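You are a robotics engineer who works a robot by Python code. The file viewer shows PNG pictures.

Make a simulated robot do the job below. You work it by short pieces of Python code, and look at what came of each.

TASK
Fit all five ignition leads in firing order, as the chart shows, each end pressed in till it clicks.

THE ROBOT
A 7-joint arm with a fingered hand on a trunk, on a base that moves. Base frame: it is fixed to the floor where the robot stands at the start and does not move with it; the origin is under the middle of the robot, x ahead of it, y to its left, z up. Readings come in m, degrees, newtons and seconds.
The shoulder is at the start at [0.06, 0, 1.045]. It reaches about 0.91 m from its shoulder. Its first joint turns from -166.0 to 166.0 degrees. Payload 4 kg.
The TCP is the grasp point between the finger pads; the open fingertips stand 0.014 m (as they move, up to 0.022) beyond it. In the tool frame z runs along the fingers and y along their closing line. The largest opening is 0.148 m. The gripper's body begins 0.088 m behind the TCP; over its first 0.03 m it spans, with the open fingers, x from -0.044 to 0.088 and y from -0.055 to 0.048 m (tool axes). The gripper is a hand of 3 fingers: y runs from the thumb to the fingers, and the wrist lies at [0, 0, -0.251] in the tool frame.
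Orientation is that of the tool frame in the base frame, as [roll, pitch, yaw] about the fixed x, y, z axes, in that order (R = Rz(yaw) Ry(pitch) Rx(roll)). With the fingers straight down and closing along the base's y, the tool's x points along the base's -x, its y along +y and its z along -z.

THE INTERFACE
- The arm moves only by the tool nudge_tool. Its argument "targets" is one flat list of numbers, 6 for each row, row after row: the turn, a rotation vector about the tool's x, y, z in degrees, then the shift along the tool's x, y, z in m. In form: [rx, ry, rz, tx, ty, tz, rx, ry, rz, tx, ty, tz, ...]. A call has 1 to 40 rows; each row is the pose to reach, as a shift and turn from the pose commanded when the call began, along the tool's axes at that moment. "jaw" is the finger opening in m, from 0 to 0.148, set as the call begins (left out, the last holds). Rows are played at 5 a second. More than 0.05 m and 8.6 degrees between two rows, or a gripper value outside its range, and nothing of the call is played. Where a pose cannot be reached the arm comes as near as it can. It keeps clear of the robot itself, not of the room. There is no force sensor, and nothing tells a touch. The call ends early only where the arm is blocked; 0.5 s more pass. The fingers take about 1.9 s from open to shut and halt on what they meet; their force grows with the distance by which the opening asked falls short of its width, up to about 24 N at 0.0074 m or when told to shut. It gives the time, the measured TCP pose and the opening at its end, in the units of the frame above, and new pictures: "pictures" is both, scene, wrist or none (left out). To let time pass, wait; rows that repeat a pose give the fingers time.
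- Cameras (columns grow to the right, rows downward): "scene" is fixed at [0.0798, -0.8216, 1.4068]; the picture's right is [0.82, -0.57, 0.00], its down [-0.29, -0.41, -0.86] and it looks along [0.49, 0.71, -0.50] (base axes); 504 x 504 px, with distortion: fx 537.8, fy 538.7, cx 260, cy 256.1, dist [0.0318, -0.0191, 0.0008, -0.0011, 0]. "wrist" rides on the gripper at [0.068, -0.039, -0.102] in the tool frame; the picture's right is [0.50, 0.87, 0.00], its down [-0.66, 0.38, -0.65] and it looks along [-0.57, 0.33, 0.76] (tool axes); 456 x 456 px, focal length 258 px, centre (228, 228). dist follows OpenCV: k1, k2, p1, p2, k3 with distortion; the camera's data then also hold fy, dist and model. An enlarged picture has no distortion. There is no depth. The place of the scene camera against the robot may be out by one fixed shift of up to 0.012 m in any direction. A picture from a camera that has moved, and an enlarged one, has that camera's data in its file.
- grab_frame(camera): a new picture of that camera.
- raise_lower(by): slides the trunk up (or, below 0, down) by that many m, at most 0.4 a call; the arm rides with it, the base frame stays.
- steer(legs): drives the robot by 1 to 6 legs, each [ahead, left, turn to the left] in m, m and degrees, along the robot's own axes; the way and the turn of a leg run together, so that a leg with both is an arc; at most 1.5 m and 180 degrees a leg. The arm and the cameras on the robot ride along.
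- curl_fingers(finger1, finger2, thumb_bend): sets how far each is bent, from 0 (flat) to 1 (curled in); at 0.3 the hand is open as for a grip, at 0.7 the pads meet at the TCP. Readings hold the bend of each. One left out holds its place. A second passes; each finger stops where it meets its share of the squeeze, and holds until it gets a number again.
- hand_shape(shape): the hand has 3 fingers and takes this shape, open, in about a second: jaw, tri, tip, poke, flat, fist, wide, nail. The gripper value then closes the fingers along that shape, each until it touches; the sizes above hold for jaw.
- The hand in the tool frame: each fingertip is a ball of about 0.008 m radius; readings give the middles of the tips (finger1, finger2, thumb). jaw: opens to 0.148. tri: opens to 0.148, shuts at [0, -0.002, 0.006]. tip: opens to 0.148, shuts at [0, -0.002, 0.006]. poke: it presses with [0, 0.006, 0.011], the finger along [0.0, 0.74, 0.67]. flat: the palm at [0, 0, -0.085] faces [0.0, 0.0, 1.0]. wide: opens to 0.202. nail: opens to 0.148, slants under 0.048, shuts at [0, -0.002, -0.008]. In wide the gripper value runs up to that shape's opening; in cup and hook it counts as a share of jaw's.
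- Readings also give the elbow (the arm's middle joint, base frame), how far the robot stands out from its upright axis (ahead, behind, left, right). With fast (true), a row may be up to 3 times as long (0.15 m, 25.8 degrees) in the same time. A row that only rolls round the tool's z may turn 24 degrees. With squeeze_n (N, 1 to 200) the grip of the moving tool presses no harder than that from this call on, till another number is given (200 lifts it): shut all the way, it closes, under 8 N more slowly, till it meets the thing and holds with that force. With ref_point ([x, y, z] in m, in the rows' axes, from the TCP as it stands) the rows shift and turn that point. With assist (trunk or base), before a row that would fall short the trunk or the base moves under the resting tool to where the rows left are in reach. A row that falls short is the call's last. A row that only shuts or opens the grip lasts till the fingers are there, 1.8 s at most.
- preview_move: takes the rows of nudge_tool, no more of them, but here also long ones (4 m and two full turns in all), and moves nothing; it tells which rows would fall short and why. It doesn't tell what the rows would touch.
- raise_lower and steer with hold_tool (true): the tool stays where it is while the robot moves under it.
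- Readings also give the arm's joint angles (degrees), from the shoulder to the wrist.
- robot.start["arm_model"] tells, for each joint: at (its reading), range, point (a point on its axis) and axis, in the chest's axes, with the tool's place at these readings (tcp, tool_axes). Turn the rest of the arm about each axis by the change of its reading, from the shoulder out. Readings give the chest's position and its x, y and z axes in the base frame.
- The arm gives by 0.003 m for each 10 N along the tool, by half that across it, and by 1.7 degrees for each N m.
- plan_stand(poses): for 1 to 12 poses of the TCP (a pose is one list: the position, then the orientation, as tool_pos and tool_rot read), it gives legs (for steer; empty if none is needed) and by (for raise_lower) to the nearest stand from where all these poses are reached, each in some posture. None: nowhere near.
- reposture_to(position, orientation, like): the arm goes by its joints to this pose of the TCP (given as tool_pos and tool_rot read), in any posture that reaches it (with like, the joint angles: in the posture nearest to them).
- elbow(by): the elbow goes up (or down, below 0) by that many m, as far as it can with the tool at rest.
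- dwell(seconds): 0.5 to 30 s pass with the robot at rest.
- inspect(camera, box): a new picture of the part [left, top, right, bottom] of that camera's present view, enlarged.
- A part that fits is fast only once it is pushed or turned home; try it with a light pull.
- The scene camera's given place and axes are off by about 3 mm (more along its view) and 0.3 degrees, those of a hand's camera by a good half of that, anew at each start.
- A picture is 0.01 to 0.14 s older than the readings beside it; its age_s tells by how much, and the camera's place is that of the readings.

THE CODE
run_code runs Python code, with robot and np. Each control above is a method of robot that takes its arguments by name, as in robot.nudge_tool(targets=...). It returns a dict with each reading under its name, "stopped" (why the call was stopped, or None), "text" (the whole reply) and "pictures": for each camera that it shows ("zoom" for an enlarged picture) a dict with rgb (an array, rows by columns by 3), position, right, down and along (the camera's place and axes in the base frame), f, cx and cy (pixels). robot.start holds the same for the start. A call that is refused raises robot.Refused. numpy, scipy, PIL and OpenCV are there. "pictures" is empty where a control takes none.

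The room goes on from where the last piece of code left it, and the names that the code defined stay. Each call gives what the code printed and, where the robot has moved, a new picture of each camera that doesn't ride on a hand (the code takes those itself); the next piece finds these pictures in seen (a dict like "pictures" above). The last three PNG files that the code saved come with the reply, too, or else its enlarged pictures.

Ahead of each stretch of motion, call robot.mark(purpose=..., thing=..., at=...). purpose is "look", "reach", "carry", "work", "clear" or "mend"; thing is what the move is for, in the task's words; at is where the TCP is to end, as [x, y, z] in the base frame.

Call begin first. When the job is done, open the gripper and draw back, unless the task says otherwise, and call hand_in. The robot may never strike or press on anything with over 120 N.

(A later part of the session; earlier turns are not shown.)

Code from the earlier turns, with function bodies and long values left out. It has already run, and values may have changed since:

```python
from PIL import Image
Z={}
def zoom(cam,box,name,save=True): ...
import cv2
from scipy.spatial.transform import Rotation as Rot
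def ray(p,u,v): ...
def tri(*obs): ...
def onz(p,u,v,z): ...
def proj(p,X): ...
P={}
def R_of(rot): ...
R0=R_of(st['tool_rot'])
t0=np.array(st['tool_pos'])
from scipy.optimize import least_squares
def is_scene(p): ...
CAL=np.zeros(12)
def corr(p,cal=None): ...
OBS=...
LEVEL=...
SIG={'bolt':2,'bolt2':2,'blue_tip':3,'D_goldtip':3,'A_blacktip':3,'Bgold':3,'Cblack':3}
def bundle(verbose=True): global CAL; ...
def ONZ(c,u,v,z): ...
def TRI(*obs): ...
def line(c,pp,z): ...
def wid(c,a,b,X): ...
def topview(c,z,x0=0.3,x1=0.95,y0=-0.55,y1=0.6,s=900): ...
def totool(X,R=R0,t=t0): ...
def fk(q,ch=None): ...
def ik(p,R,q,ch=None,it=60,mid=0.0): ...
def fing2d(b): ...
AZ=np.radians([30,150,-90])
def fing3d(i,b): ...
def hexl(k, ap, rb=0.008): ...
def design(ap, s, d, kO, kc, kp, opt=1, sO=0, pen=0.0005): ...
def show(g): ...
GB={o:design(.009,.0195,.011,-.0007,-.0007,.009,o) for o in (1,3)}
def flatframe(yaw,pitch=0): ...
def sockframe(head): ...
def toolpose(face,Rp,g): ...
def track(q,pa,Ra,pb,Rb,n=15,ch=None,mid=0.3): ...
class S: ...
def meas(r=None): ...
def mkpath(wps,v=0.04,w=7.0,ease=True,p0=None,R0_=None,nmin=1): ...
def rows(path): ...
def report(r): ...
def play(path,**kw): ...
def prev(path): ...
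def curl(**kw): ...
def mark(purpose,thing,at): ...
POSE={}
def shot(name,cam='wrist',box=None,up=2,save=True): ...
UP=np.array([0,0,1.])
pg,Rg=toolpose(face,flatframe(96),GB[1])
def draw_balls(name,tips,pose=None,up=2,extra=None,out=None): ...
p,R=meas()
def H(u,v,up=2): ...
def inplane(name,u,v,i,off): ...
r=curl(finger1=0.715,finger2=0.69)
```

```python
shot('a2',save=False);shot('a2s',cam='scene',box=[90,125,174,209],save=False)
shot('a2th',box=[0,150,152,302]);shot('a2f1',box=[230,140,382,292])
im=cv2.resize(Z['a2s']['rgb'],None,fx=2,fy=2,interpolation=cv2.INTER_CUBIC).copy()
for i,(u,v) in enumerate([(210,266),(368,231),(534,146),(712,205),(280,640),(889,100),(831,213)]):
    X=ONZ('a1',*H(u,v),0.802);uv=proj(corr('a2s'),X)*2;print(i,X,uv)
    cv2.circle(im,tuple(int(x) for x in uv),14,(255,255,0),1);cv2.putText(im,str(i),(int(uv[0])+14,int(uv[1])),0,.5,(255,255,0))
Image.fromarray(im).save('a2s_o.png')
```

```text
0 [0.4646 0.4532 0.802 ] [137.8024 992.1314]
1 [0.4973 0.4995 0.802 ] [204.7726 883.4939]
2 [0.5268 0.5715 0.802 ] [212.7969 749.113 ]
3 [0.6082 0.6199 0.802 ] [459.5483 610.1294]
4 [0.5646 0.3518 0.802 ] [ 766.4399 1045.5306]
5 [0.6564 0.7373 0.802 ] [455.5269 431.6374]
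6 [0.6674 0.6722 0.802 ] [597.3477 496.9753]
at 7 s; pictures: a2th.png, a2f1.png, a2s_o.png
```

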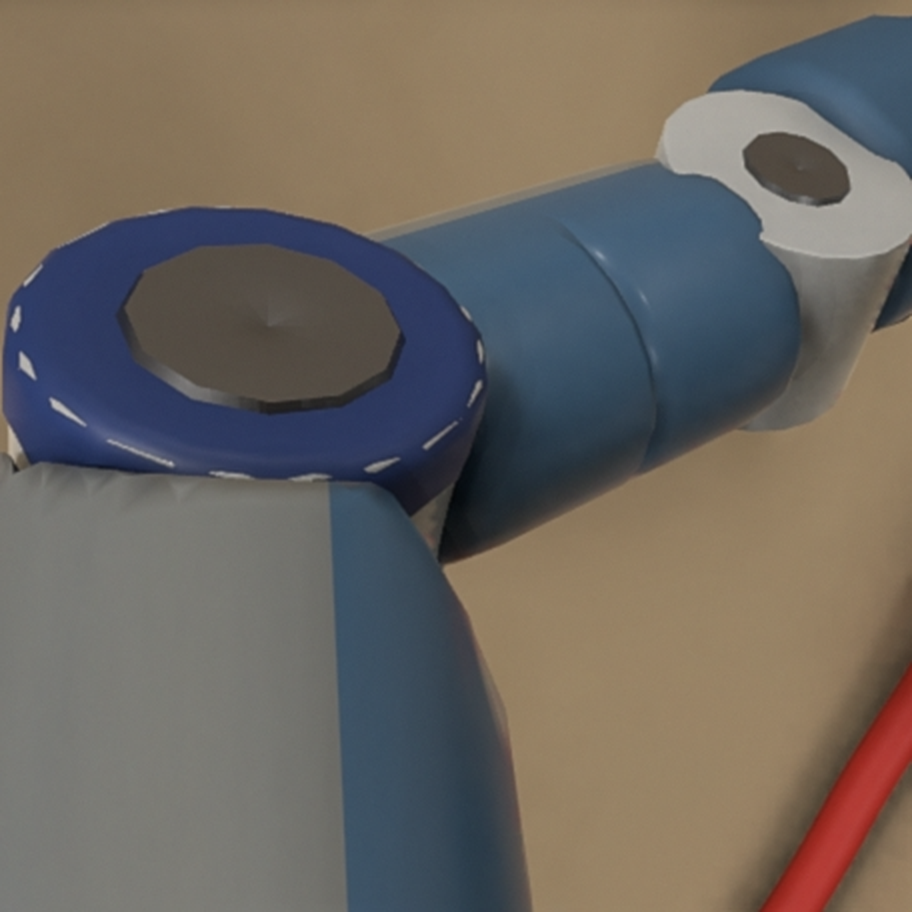

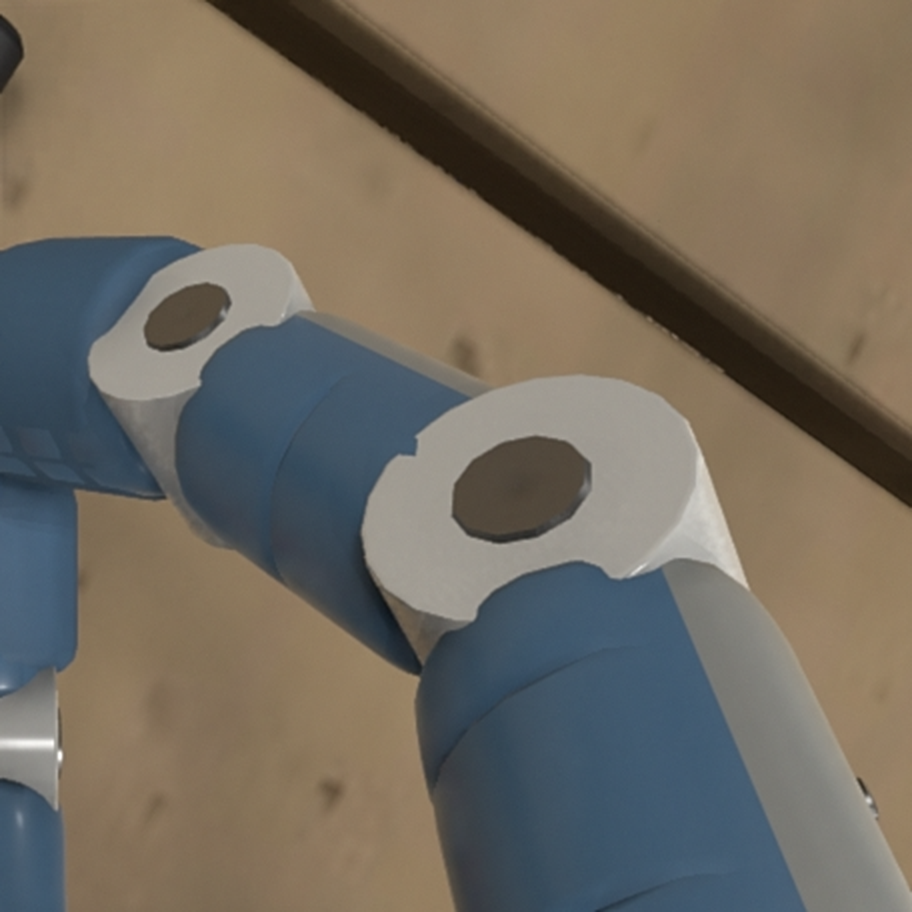

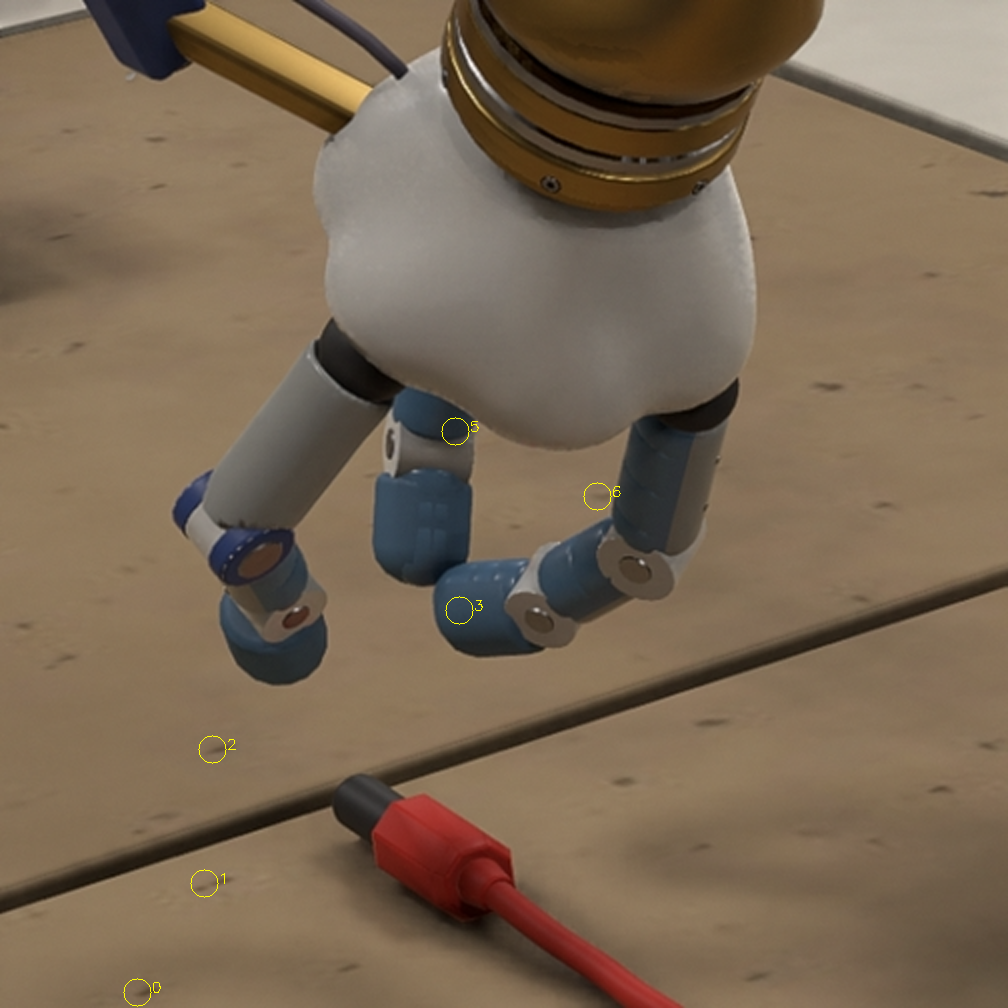

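```python
MR=np.array([[0.5,-0.6549,-0.5666],[0.866,0.3781,0.3271],[0,-0.6543,0.7562]]);U,_,Vt=np.linalg.svd(MR);MR=U@Vt
MP=np.array([0.0677,-0.0392,-0.1022])
def orth(M): U,_,Vt=np.linalg.svd(M);return U@Vt
def skey(p): return tuple(np.round(np.r_[p['position'],p['along']],4))
STN={};STC={}
def station(name):
    p=Z[name];k=skey(p)
    if k not in STN:
        Rc=orth(np.c_[p['right'],p['down'],p['along']])@MR.T
        pm,Rm=POSE.get(name,(t0,R0))
        R=orth(Rc+Rm);STN[k]=((pm+p['position']-R@MP)/2,R);STC[k]=np.zeros(6)
    return k
def stpose(k,c=None):
    c=STC[k] if c is None else c;p,R=STN[k];return p+c[:3],Rot.from_rotvec(c[3:]).as_matrix()@R
def corr(name,cal=None,sc=None):
    p=Z[name];cal=CAL if cal is None else cal;q=dict(p)
    if is_scene(p):
        q['position']=p['position']+cal[:3];Rn=orth(np.c_[p['right'],p['down'],p['along']])@Rot.from_rotvec(cal[3:6]).as_matrix()
    else:
        k=station(name);tp,tR=stpose(k,None if sc is None else sc.get(k))
        q['position']=tp+tR@(MP+MR@cal[6:9]);Rn=tR@MR@Rot.from_rotvec(cal[9:12]).as_matrix()
    q['right'],q['down'],q['along']=Rn.T
    return q
K0,K1=station('w0'),station('a1')
shot('a2w1',box=[80,50,290,260],save=False)
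OBS.update({'sp0':[('a1',*H(210,266)),('a2s',*H(143,992))],'sp1':[('a1',*H(368,231)),('a2s',*H(209,885))],'sp2':[('a1',*H(534,146)),('a2s',*H(218,749))],'sp6':[('a1',*H(831,213)),('a2s',*H(603,496))],
 'Db_tip':[('a1z',*H(464,110)),('a1s',*H(357,801))],'Db_rel':[('a1z',*H(187,556)),('a1s',*H(503,897))]})
SIG.update({'sp0':1.5,'sp1':2,'sp2':1.5,'sp6':2,'Db_tip':2.5,'Db_rel':2.5})
for n in ('sp0','sp1','sp2','sp6','Db_tip','Db_rel'): P[n]=TRI(*OBS[n])[0]
# heights over the bench
HT={'sp0':(0,.0002),'sp1':(0,.0002),'sp2':(0,.001),'sp6':(0,.001),'Db_tip':(.009,.0008),'Db_rel':(.009,.0008),'A_blacktip':(.009,.001),'Cblack':(.009,.001),'blue_tip':(.007,.001),'D_goldtip':(.007,.001),'Bgold':(.007,.001)}
# finger features: (param name, finger, side, halfwidth name, station, pic,u,v)
FF=[('D3',2,1,'hD',K0,'w_th',105,162),('P3',2,1,'hT',K0,'w_th',42,405),('D3',0,-1,'hD',K0,'w_f1',291,162),('P3',0,-1,'hP',K0,'w_f1',354,409),
('D3',2,1,'hD',K0,'tips',170,291),('P3',2,1,'hT',K0,'tips',103,97),('D3',1,1,'hD',K0,'s_f',324,302),('P3',1,1,'hP',K0,'s_f',283,203),
('D55',2,1,'hD',K1,'a2th',*H(799,167)),('P55',2,1,'hT',K1,'a2th',*H(268,320)),('D55',2,-1,'hD',K1,'a2s',*H(295,616)),('P55',2,-1,'hT',K1,'a2s',*H(258,556)),
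('D71',0,-1,'hD',K1,'a2f1',*H(189,316)),('P71',0,-1,'hP',K1,'a2f1',*H(524,486)),('D71',0,-1,'hD',K1,'a2s',*H(389,444)),
('D68',1,1,'hD',K1,'a2s',*H(538,618)),('P68',1,1,'hP',K1,'a2s',*H(636,568)),
('D67',1,1,'hD',K1,'a1s',*H(550,626)),('P67',1,1,'hP',K1,'a1s',*H(645,573)),('D67',0,-1,'hD',K1,'a1z',*H(765,352)),('P67',0,-1,'hP',K1,'a1',*H(662,433)),('D67',0,-1,'hD',K1,'a1s',*H(385,426))]
FP={'D3':[.079,-.017],'P3':[.067,-.049],'D55':[.046,-.019],'P55':[.061,-.049],'D71':[.025,-.009],'P71':[.038,-.04],'D68':[.028,-.01],'P68':[.041,-.041],'D67':[.03,-.01],'P67':[.043,-.042],'hD':[.0095],'hP':[.011],'hT':[.012]}
ZT=0.802
def fpt(i,rz,off): return np.array([rz[0]*np.cos(AZ[i])-off*np.sin(AZ[i]),rz[0]*np.sin(AZ[i])+off*np.cos(AZ[i]),rz[1]])
EXTRA=[]
def bundle(show=None):
    global CAL,ZT
    names=list(OBS)
    for n in names:
        if n not in P: P[n]=TRI(*OBS[n])[0]
    ks=list({station(c) for n in names for c,_,_ in OBS[n] if not is_scene(Z[c])}|{K0,K1});fn=list(FP)
    x0=np.r_[CAL,ZT,np.concatenate([STC[k] for k in ks]),np.concatenate([FP[f] for f in fn]),np.concatenate([P[n] for n in names])]
    def unpack(x):
        i=13;sc={k:x[i+6*j:i+6*j+6] for j,k in enumerate(ks)};i+=6*len(ks);fp={}
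        for f in fn: fp[f]=x[i:i+len(FP[f])];i+=len(FP[f])
        return x[:12],x[12],sc,fp,dict(zip(names,x[i:].reshape(-1,3)))
    def res(x,dbg=False):
        cal,zt,sc,fp,X=unpack(x);r=[];cams={}
        def cam(c):
            if c not in cams: cams[c]=corr(c,cal,sc)
            return cams[c]
        for n in names:
            for (c,u,v) in OBS[n]: r+=list((proj(cam(c),X[n])-[u,v])/(0.7*SIG.get(n,1)))
        for f,i,sd,h,k,c,u,v in FF:
            p,R=stpose(k,sc[k]);e=proj(cam(c),p+R@fpt(i,fp[f],sd*fp[h][0]))-[u,v];r+=list(e/(1.2 if is_scene(Z[c]) else 2.0))
            if dbg: print(f,i,c,np.round(e,1))
        for k,c,rz,u,v in [(K0,'w_tip',(.081,0),232,170),(K1,'a2z',(.016,0),*H(444,650)),(K1,'a2',(.036,-.07),*H(447,740))]:
            p,R=stpose(k,sc[k]);e=proj(cam(c),p+R@fpt(1,rz,0))[0]-u;r.append(e/0.7)
            if dbg: print('centre',c,e)
        L=[np.linalg.norm(fp['D'+s]-fp['P'+s]) for s in ('3','55','71','68','67')];r+=list((L-np.mean(L))/.0002)
        L=[np.linalg.norm(fp['D'+s]-t) for s,t in (('3',(.0822,.006)),('55',(.0355,.006)),('71',(.007,.0053)),('68',(.0098,.006)),('67',(.0123,.0065)))];r+=list((L-np.mean(L))/.0015)
        if dbg: print(L)
        for g,s in LEVEL:
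            z=np.array([X[n][2] for n in g]);r+=list((z-z.mean())/s)
        for n,(h,s) in HT.items(): r.append((X[n][2]-zt-h)/s)
        for fn_ in EXTRA: r+=list(fn_(X,zt))
        for k in ks: r+=list(sc[k][:3]/.0005)+list(sc[k][3:]/np.radians(.08))
        r+=list(cal[:3]/.008)+list(cal[3:6]/np.radians(.3))+list(cal[6:9]/.002)+list(cal[9:]/np.radians(.25))
        return np.array(r)
    s=least_squares(res,x0,x_scale=0.001,loss='soft_l1',f_scale=2,max_nfev=25)
    cal,ZT,sc,fp,X=unpack(s.x);CAL=cal.copy();STC.update(sc);FP.update(fp);P.update(X)
    sd=unpack(np.sqrt(np.diag(np.linalg.inv(s.jac.T@s.jac))))
    if show=='all': res(s.x,True);print(FP)
    for n in (names if show=='all' else show or []): print(n,P[n],np.round(sd[4][n]*1000,1),[np.round(proj(corr(c),P[n])-[u,v],1).tolist() for c,u,v in OBS[n]])
    print('cal',CAL[:3],np.degrees(CAL[3:6]),CAL[6:9],np.degrees(CAL[9:]),'sd',sd[0][6:9],'ZT',ZT,sd[1],'cost',s.cost)
bundle('all')
```

```text
D3 2 w_th [3.4 0.9]
P3 2 w_th [-1.1 -0.9]
D3 0 w_f1 [ 6.  -0.2]
P3 0 w_f1 [-1.1 -0.2]
D3 2 tips [-0.1  0.2]
P3 2 tips [ 0.7 -1.1]
D3 1 s_f [0.1 1. ]
P3 1 s_f [-1.3  0.2]
D55 2 a2th [0.4 0.2]
P55 2 a2th [-0.3  0.2]
D55 2 a2s [-0.9 -0.4]
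P55 2 a2s [0.9 1.1]
D71 0 a2f1 [-0.2 -0.2]
P71 0 a2f1 [-0. -0.]
D71 0 a2s [ 0.2 -0.4]
D68 1 a2s [ 0.  -0.1]
P68 1 a2s [-0.1  0.1]
D67 1 a1s [1.2 2.1]
P67 1 a1s [-0.9  0.5]
D67 0 a1z [-3.5  0.9]
P67 0 a1 [ 0.4 -0.5]
D67 0 a1s [-0.1 -2.8]
centre w_tip -0.2889569443740925
centre a2z 0.0978602526805048
centre a2 -0.08529947585856235
[np.float64(0.022336044750362712), np.float64(0.022303009789668638), np.float64(0.021869467083900293), np.float64(0.022934601689667402), np.float64(0.023280599513046774)]
{'D3': array([ 0.0788, -0.0161]), 'P3': array([ 0.0665, -0.0482]), 'D55': array([ 0.0442, -0.0145]), 'P55': array([ 0.0605, -0.0449]), 'D71': array([ 0.0235, -0.009 ]), 'P71': array([ 0.0399, -0.0394]), 'D68': array([ 0.027 , -0.0092]), 'P68': array([ 0.0426, -0.0399]), 'D67': array([ 0.0307, -0.0077]), 'P67': array([ 0.0445, -0.0394]), 'hD': array([0.0081]), 'hP': array([0.0091]), 'hT': array([0.0098])}
e1 [0.6791 0.2301 0.8965] [1.8 2.5 1.9] [[-0.0, -0.1], [-0.0, -0.1]]
e2 [0.6943 0.1427 0.8965] [1.9 2.2 1.9] [[-0.0, -0.1], [-0.0, -0.1]]
e3 [0.7093 0.0565 0.8965] [2.1 2.  1.9] [[0.0, 0.0]]
e4 [ 0.7245 -0.0305  0.8965] [2.2 1.5 1.9] [[0.0, 0.1], [0.0, 0.0]]
d2 [ 0.7205 -0.1677  0.9107] [2.1 1.  1.9] [[0.2, 0.1], [0.3, -0.2]]
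d4 [ 0.7296 -0.2211  0.9107] [2.2 0.9 1.9] [[0.1, 0.2], [0.2, 0.0]]
d3 [ 0.7832 -0.2119  0.9106] [2.5 1.  1.9] [[-0.3, 0.1], [-0.3, 0.4]]
d1 [ 0.7736 -0.1586  0.9106] [2.4 1.1 1.9] [[-0.1, -0.2], [-0.2, -0.1]]
dc [ 0.7519 -0.1899  0.9227] [2.3 1.  1.9] [[-0.0, 0.0], [-0.0, 0.0]]
bolt [ 0.7324 -0.4024  0.8116] [2.8 1.4 2.5] [[-0.1, 0.3], [0.0, 0.2]]
bolt2 [0.6139 0.2928 0.8115] [2.4 4.  2.8] [[0.0, -0.7], [-0.1, -0.6]]
blue_tip [ 0.483  -0.0913  0.8076] [1.4 1.4 1.8] [[-0.0, 0.2], [0.0, 0.2]]
D_goldtip [ 0.5956 -0.1684  0.8076] [1.9 1.4 1.8] [[-0.1, -0.5], [-0.2, -0.3]]
A_blacktip [ 0.4766 -0.2857  0.8099] [1.5 1.2 1.8] [[0.8, 0.7], [1.0, -0.1]]
Bgold [0.442  0.1382 0.8076] [1.5 2.2 1.8] [[0.7, 0.4], [0.7, -0.1]]
Cblack [0.4921 0.1583 0.8097] [1.7 2.4 1.8] [[0.3, 0.2], [0.4, -0.1]]
p1 [0.6181 0.2198 0.8361] [1.7 2.5 2.1] [[-0.2, 0.3], [-0.1, 0.4]]
p2 [0.6332 0.1326 0.8362] [1.8 2.2 2.1] [[0.1, 0.0], [0.1, -0.0]]
p3 [0.6483 0.0458 0.8361] [1.8 1.7 2. ] [[0.0, -0.4], [-0.1, -0.3]]
p4 [ 0.663  -0.0416  0.8362] [1.9 1.4 2. ] [[0.1, -0.1], [0.1, -0.2]]
sp0 [0.4656 0.4556 0.8006] [0.6 1.2 1.6] [[0.0, -0.3], [0.2, 0.3]]
sp1 [0.4983 0.5022 0.8006] [0.7 1.5 1.6] [[-0.5, -0.3], [0.3, -0.4]]
sp2 [0.5284 0.5752 0.8005] [0.7 1.7 1.7] [[-0.2, -0.2], [0.2, -0.1]]
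sp6 [0.6705 0.677  0.8003] [1.3 2.7 1.8] [[-1.0, -0.2], [0.2, -0.8]]
Db_tip [0.5358 0.5064 0.8096] [0.6 1.2 1.7] [[0.3, 0.4], [-0.8, 0.3]]
Db_rel [0.5419 0.4391 0.8093] [0.6 1.1 1.7] [[0.5, 0.8], [-1.8, 0.0]]
cal [ 0.0008 -0.007  -0.0069] [-0.0748 -0.1619  0.2242] [ 0.0019 -0.0008 -0.0006] [0.1011 0.2122 0.1248] sd [0.0002 0.0011 0.0012] ZT 0.8005907668886648 0.001606824296581876 cost 20.497571123123375
at 7 s; pictures: 048_zoom.png
```

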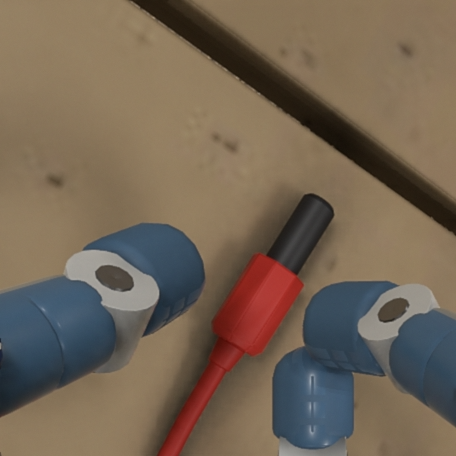

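```python
from scipy.ndimage import map_coordinates, gaussian_filter
from scipy.spatial import ConvexHull
DIM={'b':dict(ap=.009,Lb=.031,ch=.003,rp=.0066,Lp=.027,cp=.001),'g':dict(ap=.007,Lb=.031,ch=.003,rp=.0036,Lp=.0125,cp=.002)}
def parts(d):
    a6=np.arange(6)*np.pi/3;a=np.arange(24)*np.pi/12;Rc=d['ap']/np.cos(np.pi/6)
    ring=lambda x,r,a:np.c_[np.full(len(a),x),r*np.cos(a),r*np.sin(a)]
    body=np.r_[ring(0,Rc,a6),ring(-d['Lb']+d['ch'],Rc,a6),ring(-d['Lb'],Rc*.78,a6)]
    c=d['cp'];pin=np.r_[ring(0,d['rp'],a),ring(d['Lp']-c,d['rp'],a),ring(d['Lp']-c*.4,d['rp']-c*.3,a),ring(d['Lp'],d['rp']-c,a)]
    rel=np.r_[ring(-d['Lb'],.0056,a),ring(-d['Lb']-.009,.0043,a)]
    return [body,pin,rel]
def projN(q,X):
    D=X-q['position'];z=D@q['along'];x=D@q['right']/z;y=D@q['down']/z
    if 'dist' in q:
        k1,k2,p1,p2,k3=q['dist'];r2=x*x+y*y;s=1+k1*r2+k2*r2*r2
        x,y=x*s+2*p1*x*y+p2*(r2+2*x*x),y*s+p1*(r2+2*y*y)+2*p2*x*y
    return np.c_[q['cx']+q['f']*x,q['cy']+q.get('fy',q['f'])*y]
def fmap(name,col):
    im=gaussian_filter(Z[name]['rgb'].astype(float),(.7,.7,0));s=im.sum(2)+20
    if col=='red': return (im[...,0]-im[...,1])/s,im
    return (im[...,2]-im[...,1])/s,im
def fitplug(names,kind,face,Rp,col='red',free=(),prior=None,wins=(3.,2.,1.2,.7,.4,.3),out='fit',flat=False,verbose=True):
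    d=dict(DIM[kind]);cams=[corr(n) for n in names];maps=[fmap(n,col) for n in names]
    x=np.r_[np.zeros(6),[d[k] for k in free]];ctr=np.array([-.012,0,0])
    def geo(x):
        dd=dict(d);dd.update(zip(free,x[6:]));R=Rp@Rot.from_rotvec(x[3:6]).as_matrix();t=face+Rp@(x[:3]+ctr)-R@ctr
        return t,R,dd,[v@R.T+t for v in parts(dd)]
    for win in wins:
        t,R,dd,V=geo(x);M=[]
        for ci,(q,(fm,im)) in enumerate(zip(cams,maps)):
            uv=[projN(q,v) for v in V];hl=[ConvexHull(u) for u in uv];ppm=q['f']/((t-q['position'])@q['along'])/1000
            for pi in (0,1):
                h=hl[pi].vertices;acc=0
                for a,b in zip(h,np.roll(h,-1)):
                    e=uv[pi][b]-uv[pi][a];L=np.linalg.norm(e);step=max(3,ppm*.8)
                    if L<1e-6: continue
                    n=np.array([e[1],-e[0]])/L
                    ss=np.arange(acc,L,step);acc=(acc-L)%step
                    for s in ss/L:
                        pt=uv[pi][a]+e*s
                        if any((hl[j].equations[:,:2]@pt+hl[j].equations[:,2]).max()<max(1.5,.4*ppm) for j in range(3) if j!=pi): continue
                        w=max(win*ppm,2.);o=np.arange(-w-2,w+2.01,.5);xy=pt+o[:,None]*n
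                        if xy.min()<0 or xy.max()>fm.shape[0]-1: continue
                        if pi==0:
                            f=map_coordinates(fm,xy[:,::-1].T,order=1);g=f[:-8]-f[8:];thr=.09 if col=='red' else .05
                            f2=np.stack([map_coordinates(im[...,c],xy[:,::-1].T,order=1) for c in range(3)],1)
                            g2=np.linalg.norm(f2[2:-6]-f2[6:-2],axis=1);g=np.where(g>thr,g2,0)
                            if g.max()<8: continue
                        else:
                            f=np.stack([map_coordinates(im[...,c],xy[:,::-1].T,order=1) for c in range(3)],1);g=np.linalg.norm(f[2:-6]-f[6:-2],axis=1)
                            if g.max()<12: continue
                        oo=o[4:-4];gw=g*np.exp(-.5*(oo/w)**2);j=gw.argmax()
                        if j==0 or j==len(g)-1: continue
                        sl=slice(max(j-2,0),j+3);off=(oo[sl]*g[sl]**3).sum()/(g[sl]**3).sum()
                        M.append((ci,pi,a,b,s,*n,*(pt+off*n),ppm))
        M=np.array(M);I=M[:,:4].astype(int)
        def res(x):
            t,R,dd,V=geo(x);r=np.zeros(len(M))
            for ci,q in enumerate(cams):
                for pi in (0,1):
                    m=(I[:,0]==ci)&(I[:,1]==pi);u=projN(q,V[pi]);pt=u[I[m,2]]*(1-M[m,4:5])+u[I[m,3]]*M[m,4:5]
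                    r[m]=((pt-M[m,7:9])*M[m,5:7]).sum(1)/np.maximum(1.,M[m,9]*win*.25)
            pr=[x[:3]/.004,x[3:5+1]/np.radians([8,8,8])]
            if flat: pr+=[[((t+R@[-.014,0,0])[2]-ZT-dd['ap'])/.00003,R[2,0]/np.radians(1.),R[2,1]/np.radians(3)]]
            if prior: pr+=[prior(t,R)]
            return r,np.concatenate(pr)
        def res2(x):
            r,pr=res(x);return np.r_[np.sign(r)*np.sqrt(np.log1p(r*r)),pr]
        x=least_squares(res2,x,x_scale=np.r_[[.001]*3,[.03]*3,[.001]*len(free)],max_nfev=15).x
    t,R,dd,V=geo(x);r,_=res(x)
    if out:
        ims=[]
        for ci,(n,q) in enumerate(zip(names,cams)):
            up=1.5;im=cv2.resize(Z[n]['rgb'],None,fx=up,fy=up,interpolation=cv2.INTER_CUBIC).copy()
            for v in V:
                u=projN(q,v);u=(u[ConvexHull(u).vertices]+.5)*up-.5;cv2.polylines(im,[np.round(u*16).astype(np.int32)],True,(0,255,0),1,cv2.LINE_AA,4)
            ims.append(cv2.resize(im,(684,684)) if im.shape[0]!=684 else im)
        Image.fromarray(np.hstack(ims)).save(out+'.png')
    if verbose: print('face',t,'axis',R[:,0],'yaw %.1f'%np.degrees(np.arctan2(R[1,0],R[0,0])),'roll %.1f'%np.degrees(np.arcsin(R[2,1])),{k:round(dd[k],5) for k in free},'inl',[(int((abs(r[I[:,0]==c])<1.2).sum()),int((I[:,0]==c).sum())) for c in range(len(cams))])
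    return t,R,dd
a=P['Db_tip']-P['Db_rel'];print(np.linalg.norm(a));a/=np.linalg.norm(a)
t,R,dd=fitplug(['a1z'],'b',P['Db_tip']-a*.027,flatframe(np.degrees(np.arctan2(a[1],a[0]))),free=('ap','Lb','ch','rp','Lp'),flat=True)
t,R,dd=fitplug(['a1z','a1s'],'b',t,R,free=('ap','Lb','ch','rp','Lp'),flat=True)
```

```text
0.06760867246888301
face [0.5384 0.4788 0.8097] axis [-0.0884  0.9961 -0.0011] yaw 95.1 roll -2.4 {'ap': np.float64(0.00909), 'Lb': np.float64(0.03148), 'ch': np.float64(0.00287), 'rp': np.float64(0.00646), 'Lp': np.float64(0.02779)} inl [(174, 177)]
face [0.5383 0.4789 0.8099] axis [-0.0925  0.9956  0.0176] yaw 95.3 roll -3.6 {'ap': np.float64(0.00908), 'Lb': np.float64(0.03153), 'ch': np.float64(0.00295), 'rp': np.float64(0.00645), 'Lp': np.float64(0.02759)} inl [(174, 178), (60, 70)]
at 7 s; pictures: fit.png
```

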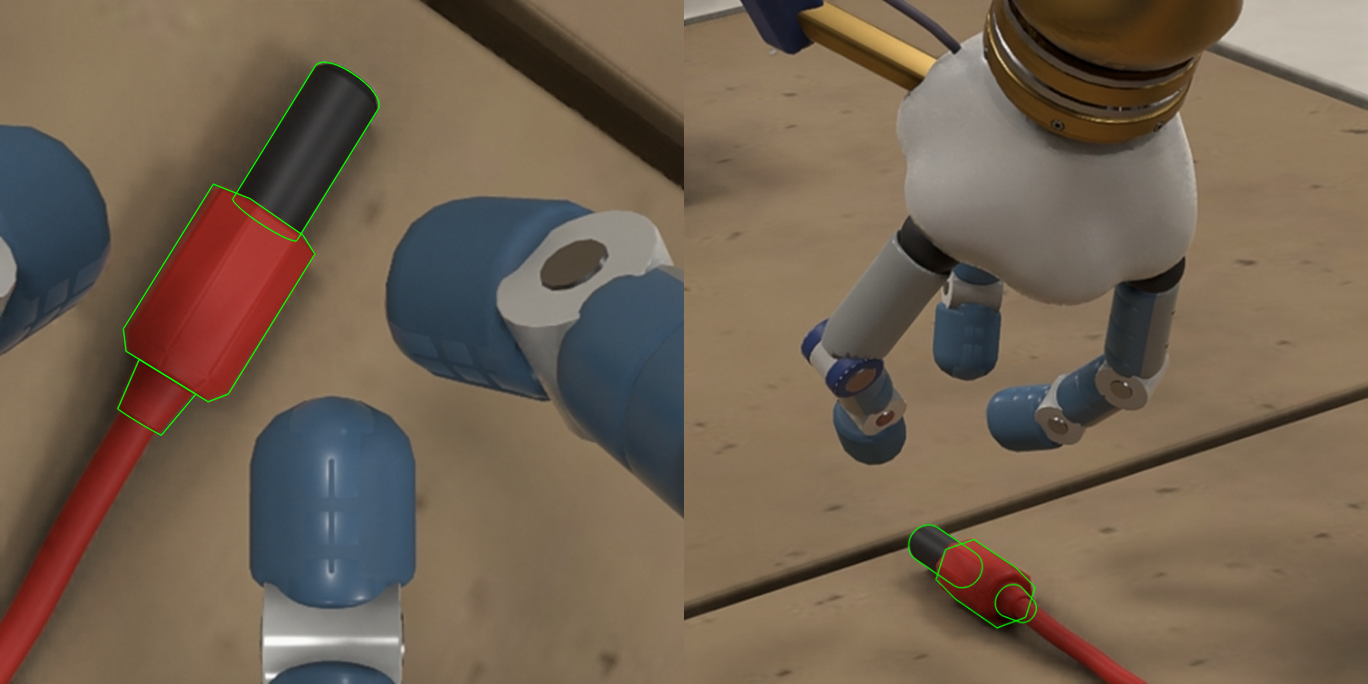

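```python
DIM['b'].update(ap=.0091,Lb=.0316,ch=.003,rp=.0065,Lp=.0278)
def r_of(b): return 0.0822-(b-0.3)*0.185
def fing2d(b):
    bs=[.3,.55,.68,.71,.76];r=r_of(b)
    D=[np.interp(b,bs,[.0788,.0442,.028,.0238,.017]),np.interp(b,bs,[-.0161,-.0145,-.0093,-.0088,-.009])]
    Pp=[np.interp(b,bs,[.0665,.0605,.0432,.0399,.035]),np.interp(b,bs,[-.0482,-.0449,-.040,-.0394,-.039])]
    return np.array([[.0372,-.0945],Pp,D,[r,np.interp(b,[.7,.76],[.006,.003])]])
def design2(ap,s,kO,kc,kp,bp,bc,opt=1,pen=0.0005):
    sg=-1 if opt==1 else 1
    iO,ip,ic=(2,0,1) if opt==1 else (0,2,1)
    th=np.radians(58)
    R0_=np.c_[[np.sin(th),0,np.cos(th)],[0,-1,0],[np.cos(th),0,-np.sin(th)]]
    if opt==3: R0_=R0_@Rot.from_euler('z',60,degrees=True).as_matrix()
    def bs(x): b=np.zeros(3);b[iO]=x[6];b[ip]=bp;b[ic]=bc;return b
    def res(x):
        R=R0_@Rot.from_rotvec(x[:3]).as_matrix();b=bs(x);T=[R@fing3d(i,b[i])[-1]+x[3:6] for i in range(3)]
        return np.r_[T[iO][1:]-[-sg*(hexl(kO,ap)-pen),kO],T[ic][1:]-[sg*(hexl(kc,ap)-pen),kc],T[ip][1:]-[sg*(hexl(kp,ap)-pen),kp],(T[ip][0]+T[ic][0])/2+s]
    x=least_squares(res,np.r_[0,0,0,-s,0,0,.6]).x
    return dict(R=R0_@Rot.from_rotvec(x[:3]).as_matrix(),t=x[3:6],b=bs(x),iO=iO,ip=ip,ic=ic,ap=ap,opt=opt)
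for kp in (.007,.008,.009,.010):
    show(design2(.0091,.020,-.0007,-.0007,kp,.709,.69))
```

```text
bends [0.709  0.69   0.5788] z [ 0.5299 -0.1086 -0.8411] theta 58.0 cam [-18.1642  42.6489 124.7957]
  iO [[-18.6, 18.0, -0.7], [-28.9, 30.0, 14.3], [-45.0, 49.2, 37.9], [-71.9, 35.4, 83.0]]
  ip [[-14.0, -15.2, 7.0], [-8.9, -21.2, 28.1], [-13.3, -24.9, 62.2], [-44.5, -17.7, 107.1]]
  ic [[-26.0, -18.0, -0.7], [-46.1, -25.5, 5.6], [-73.8, -30.8, 25.3], [-99.2, -22.1, 73.2]]
bends [0.709  0.69   0.5801] z [ 0.6084 -0.102  -0.787 ] theta 52.5 cam [-31.4954  44.9382 123.7661]
  iO [[-19.5, 18.0, -0.7], [-31.5, 29.9, 13.0], [-50.4, 48.9, 34.6], [-80.8, 35.0, 77.4]]
  ip [[-14.5, -14.6, 8.0], [-11.0, -20.1, 29.6], [-18.4, -23.4, 63.2], [-53.9, -16.7, 104.9]]
  ic [[-25.5, -18.0, -0.7], [-45.9, -26.2, 3.8], [-75.0, -32.2, 21.1], [-105.0, -23.7, 66.3]]
bends [0.709  0.69   0.5813] z [ 0.6879 -0.0873 -0.7205] theta 46.5 cam [-45.9379  46.3253 121.4168]
  iO [[-20.4, 18.0, -0.7], [-34.2, 29.6, 11.5], [-55.9, 48.1, 30.8], [-89.9, 33.7, 70.5]]
  ip [[-15.0, -14.0, 9.0], [-13.5, -19.1, 30.9], [-24.1, -22.3, 63.7], [-63.8, -16.4, 101.5]]
  ic [[-25.0, -18.0, -0.7], [-45.4, -27.0, 1.9], [-75.8, -33.9, 16.3], [-110.5, -26.1, 58.1]]
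bends [0.709  0.69   0.5823] z [ 0.7681 -0.0606 -0.6374] theta 39.8 cam [-61.9167  46.4142 117.3093]
  iO [[-21.5, 18.0, -0.7], [-37.0, 29.1, 9.6], [-61.7, 46.7, 26.1], [-99.2, 31.1, 62.0]]
  ip [[-15.7, -13.5, 10.0], [-16.5, -18.2, 32.0], [-30.5, -21.6, 63.5], [-74.5, -17.3, 96.5]]
  ic [[-24.3, -18.0, -0.7], [-44.4, -27.9, -0.2], [-75.9, -36.2, 10.7], [-115.4, -29.7, 48.3]]
at 7 s; pictures: none, as the robot has not moved
```

```python
GB[1]=design2(.0091,.020,-.0007,-.0007,.008,.709,.69)
print(stpose(K1)[0],meas()[0])
S.p,S.R=stpose(K1)
yaw=np.degrees(np.arctan2(R[1,0],R[0,0]));face=np.r_[t[:2],ZT+.0091];Rp=flatframe(yaw)
pg,Rg=toolpose(face,Rp,GB[1])
side=-Rp[:,1]   # towards the pair
mark('reach','spark-plug end of lead 1',pg)
r=play(mkpath([(pg+side*.0025+.03*UP,Rg),(pg+side*.0025+.007*UP,Rg)],v=0.018,w=5))
shot('a3',save=False);shot('a3z',box=[135,115,287,267],save=False);shot('a3s',cam='scene',box=[85,150,169,234],save=False)
t2,R2,_=fitplug(['a3z','a3s'],'b',t,R)
Image.fromarray(Z['a3']['rgb']).resize((912,912),Image.LANCZOS).save('a3.png')
```

```text
[0.5416 0.4531 0.8838] [0.5418 0.4535 0.8835]
t 8.3 stopped None tcp [0.5552 0.457  0.8242] err mm [ 0.9 -0.8 -1. ] rot err [0.06 0.18 0.08] q [-25.3, 56.9, 11.4, 73.7, 40.4, 34.1, -10.6] bend [0.71, 0.68, 0.55] chest z 1.0448
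face [0.5369 0.4779 0.8107] axis [-0.0788  0.996  -0.0419] yaw 94.5 roll -6.6 {} inl [(136, 146), (29, 38)]
at 8 s; pictures: scene, fit.png, a3.png
```

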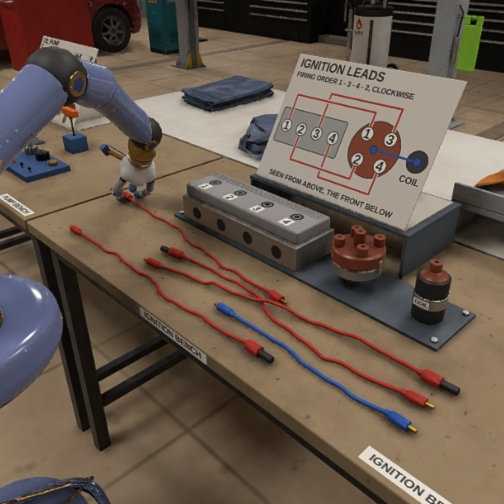

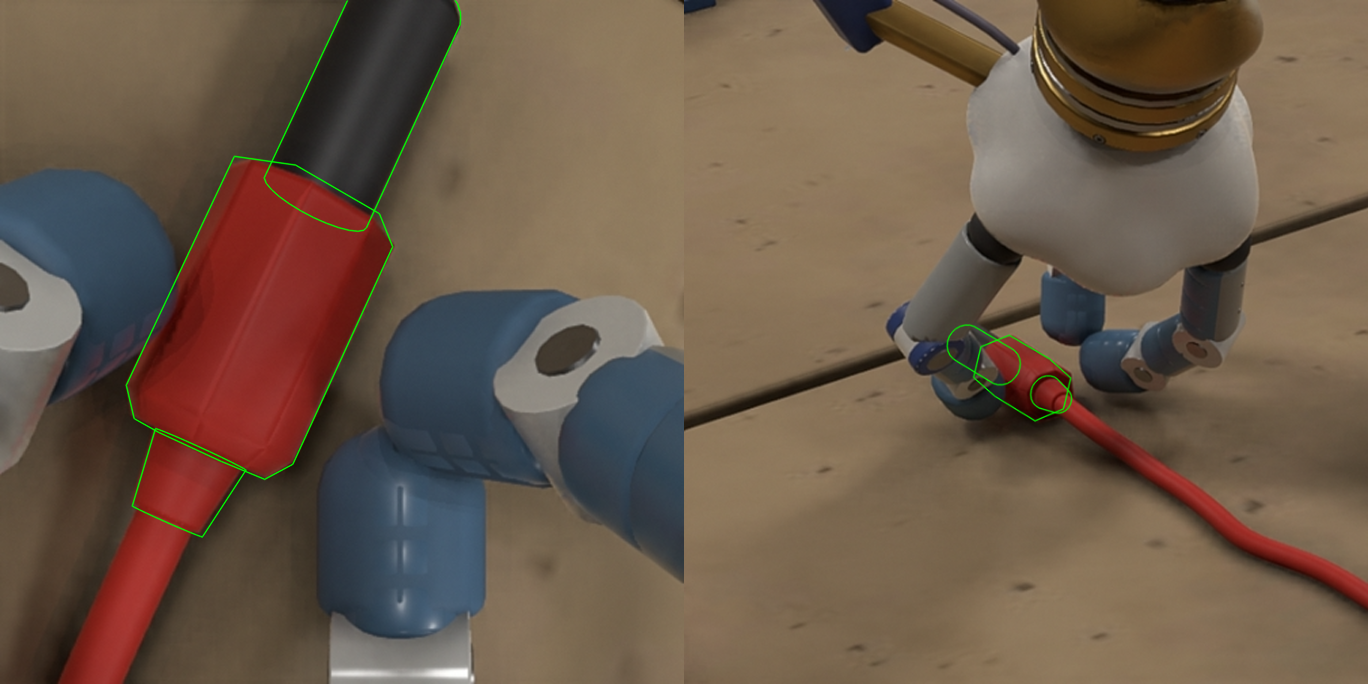

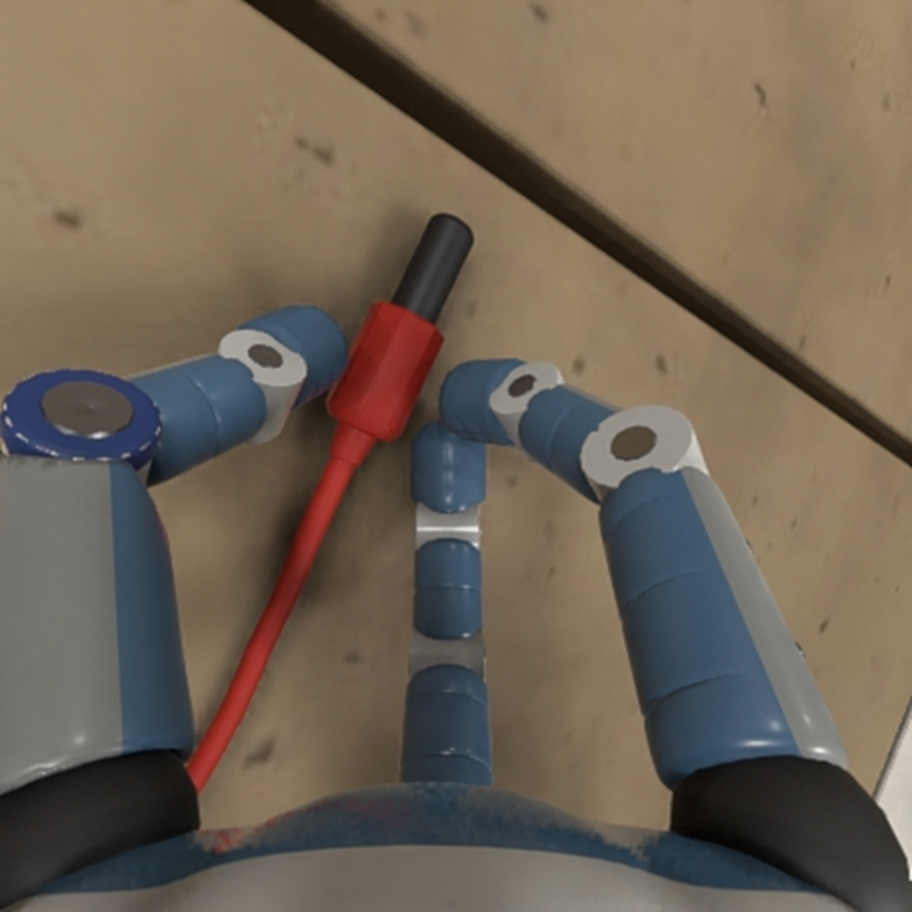

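```python
def match_plane(n1,n2,pts,z,half=14,srch=10,up=3):
    # match patches between two pictures through the plane z
    q1,q2=corr(n1),corr(n2);out=[]
    g1,g2=[cv2.cvtColor(Z[n]['rgb'],cv2.COLOR_RGB2GRAY).astype('f4') for n in (n1,n2)]
    for X in pts:
        res_=max(np.linalg.norm(X-q['position'])/q['f'] for q in (q1,q2))/up
        def patch(q,g,h):
            a=np.arange(-h*up,h*up+1)*res_;XX,YY=np.meshgrid(a,a);W=np.c_[X[0]+XX.ravel(),X[1]+YY.ravel(),np.full(XX.size,z)]
            uv=projN(q,W).astype('f4');p=cv2.remap(g,uv[:,0].reshape(XX.shape),uv[:,1].reshape(XX.shape),cv2.INTER_CUBIC);return p-cv2.GaussianBlur(p,(0,0),5*up)
        c=cv2.matchTemplate(patch(q2,g2,half+srch),patch(q1,g1,half),cv2.TM_CCOEFF_NORMED);_,m,_,l=cv2.minMaxLoc(c)
        l=np.array(l,float);i,j=int(l[1]),int(l[0])
        if 0<i<c.shape[0]-1 and 0<j<c.shape[1]-1:
            l+=[.5*(c[i,j-1]-c[i,j+1])/(c[i,j-1]-2*c[i,j]+c[i,j+1]),.5*(c[i-1,j]-c[i+1,j])/(c[i-1,j]-2*c[i,j]+c[i+1,j])]
        d=(l-srch*up)*res_;X1=np.r_[X[:2],z]
        out.append((proj(q1,X1),proj(q2,X1+np.r_[d,0]),m,d))
    return out
pp=[P['sp0'],P['sp1'],P['sp2']]+[ONZ('a1',*H(u,v),ZT) for u,v in [(712,205),(280,640),(889,100),(831,213),(352,585),(650,133)]]
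for i,(u1,u2,m,d) in enumerate(match_plane('a1','a3',pp,ZT,half=8,srch=6)):
    print(i,u1,u2,round(m,2),d*1000)
    if m>.7 and u2.min()>8 and u2.max()<448:
        n='t%d'%i;OBS[n]=[('a1',*u1),('a3',*u2)];SIG[n]=.4;HT[n]=(0,.0001 if i in (0,1,4,7) else .0005);P[n]=np.r_[pp[i][:2],ZT]
bundle(show=[n for n in OBS if n[0]=='t'])
K3=station('a3');print(stpose(K3)[0]-S.p,STC[K3],STC[K1])
def tips_in_plug(name,t,R,tips=None):
    p,Rt=stpose(station(name));T=[R.T@(p+Rt@np.array(f)-t)*1000 for f in (tips or [fing3d(i,b)[-1] for i,b in enumerate(BEND)])];print('tips in plug frame mm',np.round(T,1).tolist());return T
BEND=[.709,.69,.552]
t1,R1,dd=fitplug(['a1z','a1s'],'b',t,R,free=('ap','Lb','rp','Lp'),flat=True,out=None)
t2,R2,dd=fitplug(['a3z'],'b',t,R,free=('ap','Lb','rp'),flat=True)
tips_in_plug('a3',t2,flatframe(np.degrees(np.arctan2(R2[1,0],R2[0,0]))))
```

```text
0 [104.7872 132.4137] [ 33.3441 108.6261] 0.93 [-0.7389 -0.834 ]
1 [183.2302 114.9234] [157.0714  74.0255] 0.98 [-0.9564 -0.9348]
2 [266.6251  72.4909] [269.2396  -6.3052] 0.31 [-4.563   3.6241]
3 [355.75 102.25] [380.3017  48.001 ] 0.98 [-1.3287 -0.8663]
4 [139.75 319.75] [130.7557 375.326 ] 0.92 [-1.1542 -0.4902]
5 [444.25  49.75] [465.3053 -23.8228] 0.0 [-9.3232 -9.3232]
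6 [415.25 106.25] [443.1049  51.5621] 0.45 [-1.9799 -1.192 ]
7 [175.75 292.25] [176.0009 328.7153] 0.88 [-1.3571 -0.4562]
8 [324.75  66.25] [341.9578  -4.5642] 0.22 [-2.1553 -0.7455]
t0 [0.4654 0.456  0.7996] [0.5 1.  1.4] [[0.0, 0.1], [-0.0, -0.1]]
t1 [0.4981 0.5026 0.7996] [0.4 1.  1.4] [[-0.0, 0.0], [0.0, -0.0]]
t3 [0.6109 0.625  0.7997] [0.7 1.6 1.5] [[0.0, -0.1], [-0.0, 0.1]]
t4 [0.5665 0.3533 0.7996] [0.4 1.  1.4] [[-0.1, 0.0], [0.1, -0.0]]
t7 [0.5775 0.3868 0.7996] [0.5 1.  1.4] [[-0.1, -0.1], [0.1, 0.1]]
cal [ 0.0008 -0.0078 -0.0076] [-0.0607 -0.1805  0.1943] [ 0.0019 -0.0015  0.    ] [0.0878 0.1864 0.106 ] sd [0.0002 0.001  0.0012] ZT 0.7996029712207455 0.001435685432007518 cost 23.51317256312293
[ 0.0016 -0.0001 -0.0001] [ 0.0008  0.0006  0.0003 -0.0003  0.0001 -0.0002] [-0.      0.0001  0.0001 -0.0008  0.0003  0.0005]
face [0.5382 0.4794 0.809 ] axis [-0.0935  0.9954  0.0187] yaw 95.4 roll -3.0 {'ap': np.float64(0.0091), 'Lb': np.float64(0.03161), 'rp': np.float64(0.00646), 'Lp': np.float64(0.02761)} inl [(174, 178), (63, 70)]
face [0.5381 0.4793 0.8087] axis [-0.0882  0.996  -0.0116] yaw 95.1 roll -5.5 {'ap': np.float64(0.00927), 'Lb': np.float64(0.0317), 'rp': np.float64(0.00651)} inl [(143, 154)]
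tips in plug frame mm [[-15.1, -18.9, 15.9], [-26.1, -22.3, 7.2], [-20.5, 18.8, 6.5]]
at 8 s; pictures: fit.png
```

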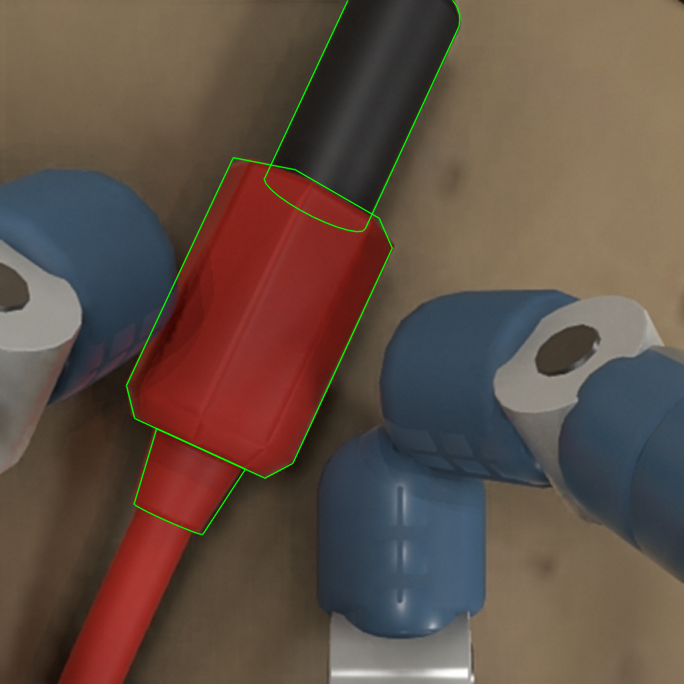

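```python
Rp=flatframe(95.2)
tgt=S.p+Rp@np.array([.0006,.0034,-.0076])
mark('reach','spark-plug end of lead 1',tgt)
r=play(mkpath([(tgt,S.R)],nmin=2))
shot('a4',save=False);shot('a4z',box=[135,100,287,252],save=False)
def vo(n1,n2,z=None,pix=None,verbose=True):
    # true camera motion between two wrist pictures of the bench
    z=ZT if z is None else z
    pp=[ONZ(n1,*H(u,v),z) for u,v in pix];ms=[m for m in match_plane(n1,n2,pp,z,half=8,srch=6)]
    q2=corr(n2);XX=np.array([X for X,m in zip(pp,ms) if m[2]>.75]);UV=np.array([m[1] for m in ms if m[2]>.75])
    def res(x):
        q=dict(q2);q['position']=q2['position']+x[:3];Rn=Rot.from_rotvec(x[3:]).as_matrix()@np.c_[q2['right'],q2['down'],q2['along']];q['right'],q['down'],q['along']=Rn.T
        return np.r_[((projN(q,XX)-UV)/.15).ravel(),x[3:]/np.radians(.15)]
    s=least_squares(res,np.zeros(6),loss='soft_l1');x=s.x
    k2=station(n2);p2,R2=stpose(k2);Rn=Rot.from_rotvec(x[3:]).as_matrix()
    pn=q2['position']+x[:3]+Rn@(p2-q2['position'])
    STC[k2]=np.r_[pn-STN[k2][0],Rot.from_matrix(Rn@R2@STN[k2][1].T).as_rotvec()]
    if verbose: print('vo',len(XX),'moved mm',(pn-stpose(station(n1))[0])*1000,'cost',s.cost)
pix=[(66,217),(316,150),(760,93),(258,752),(352,657),(577,338),(662,364),(888,280),(825,625),(512,481)]
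vo('a3','a4',pix=pix);print('asked',Rp@np.array([.6,3.4,-7.6]))
t2,R2,dd=fitplug(['a4z'],'b',t2,R2,flat=True)
tips_in_plug('a4',t2,flatframe(np.degrees(np.arctan2(R2[1,0],R2[0,0]))))
```

```text
t 8.9 stopped None tcp [0.5517 0.4574 0.8205] err mm [ 0.9 -0.7  2.9] rot err [0.25 0.22 0.08] q [-25.0, 57.2, 12.0, 74.3, 40.7, 33.4, -11.4] bend [0.71, 0.68, 0.55] chest z 1.0449
vo 9 moved mm [-3.3544  0.0761 -5.0933] cost 12.00326338798537
asked [-3.4404  0.2894 -7.6   ]
face [0.538  0.4793 0.8088] axis [-0.0848  0.9964  0.0032] yaw 94.9 roll -14.2 {} inl [(158, 175)]
tips in plug frame mm [[-14.7, -15.8, 10.8], [-25.8, -19.2, 2.0], [-20.2, 22.0, 1.4]]
at 9 s; pictures: scene, fit.png
```

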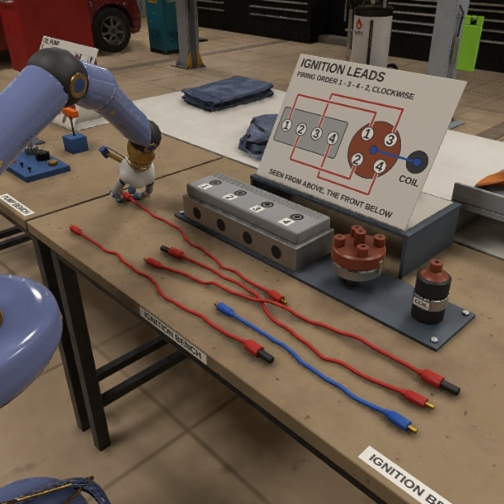

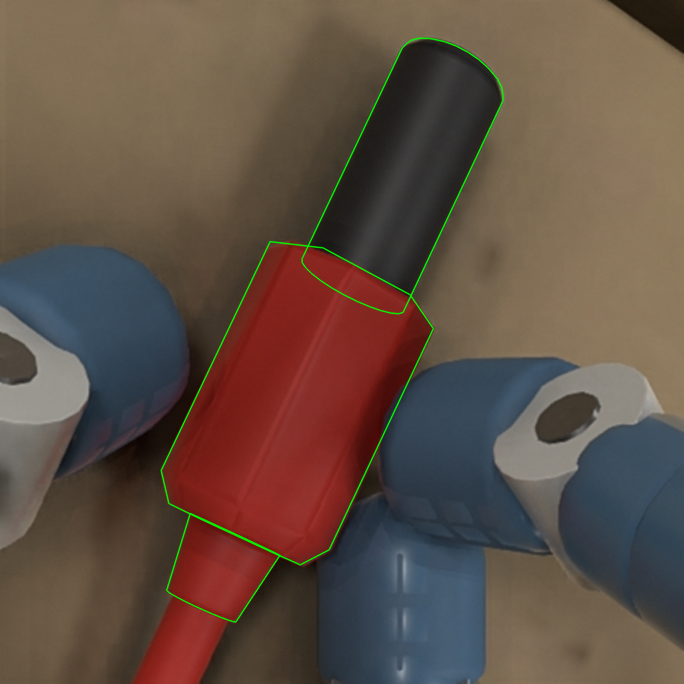

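```python
r=play([(S.p+.0017*UP,S.R)])
r=curl(thumb_bend=0.68)
shot('a5',save=False);shot('a5z',box=[135,100,287,252],save=False);shot('a5s',cam='scene',box=[85,150,169,234],save=False)
vo('a3','a5',pix=pix)
t3,R3,dd=fitplug(['a5z','a5s'],'b',t2,Rp)
tips_in_plug('a5',t3,flatframe(np.degrees(np.arctan2(R3[1,0],R3[0,0]))),r['fingertips'])
```

```text
t 9.3 stopped None tcp [0.5517 0.4573 0.8205] err mm [ 0.9 -0.8  1.2] rot err [0.08 0.51 0.12] q [-25.1, 57.2, 11.9, 74.2, 40.6, 33.6, -11.2] bend [0.71, 0.68, 0.55] chest z 1.0448
t 10.6 stopped None tcp [0.5518 0.4569 0.8213] err mm [ 1.  -1.2  2. ] rot err [0.06 0.59 0.18] q [-25.2, 57.1, 11.8, 74.1, 40.5, 33.9, -10.9] bend [0.71, 0.68, 0.63] chest z 1.0448
tips [[0.0058, 0.0023, 0.0034], [-0.0089, 0.006, 0.006], [0.0001, -0.0279, 0.0094]] opening 0.0171
vo 9 moved mm [-3.9364  0.0588 -3.1398] cost 13.635622310927936
face [0.5398 0.4796 0.8101] axis [-0.0609  0.998  -0.0172] yaw 93.5 roll -8.9 {} inl [(138, 148), (28, 39)]
tips in plug frame mm [[-15.8, -12.6, 13.1], [-25.5, -18.4, 2.7], [-18.3, 16.1, 0.7]]
at 11 s; pictures: scene, fit.png
```

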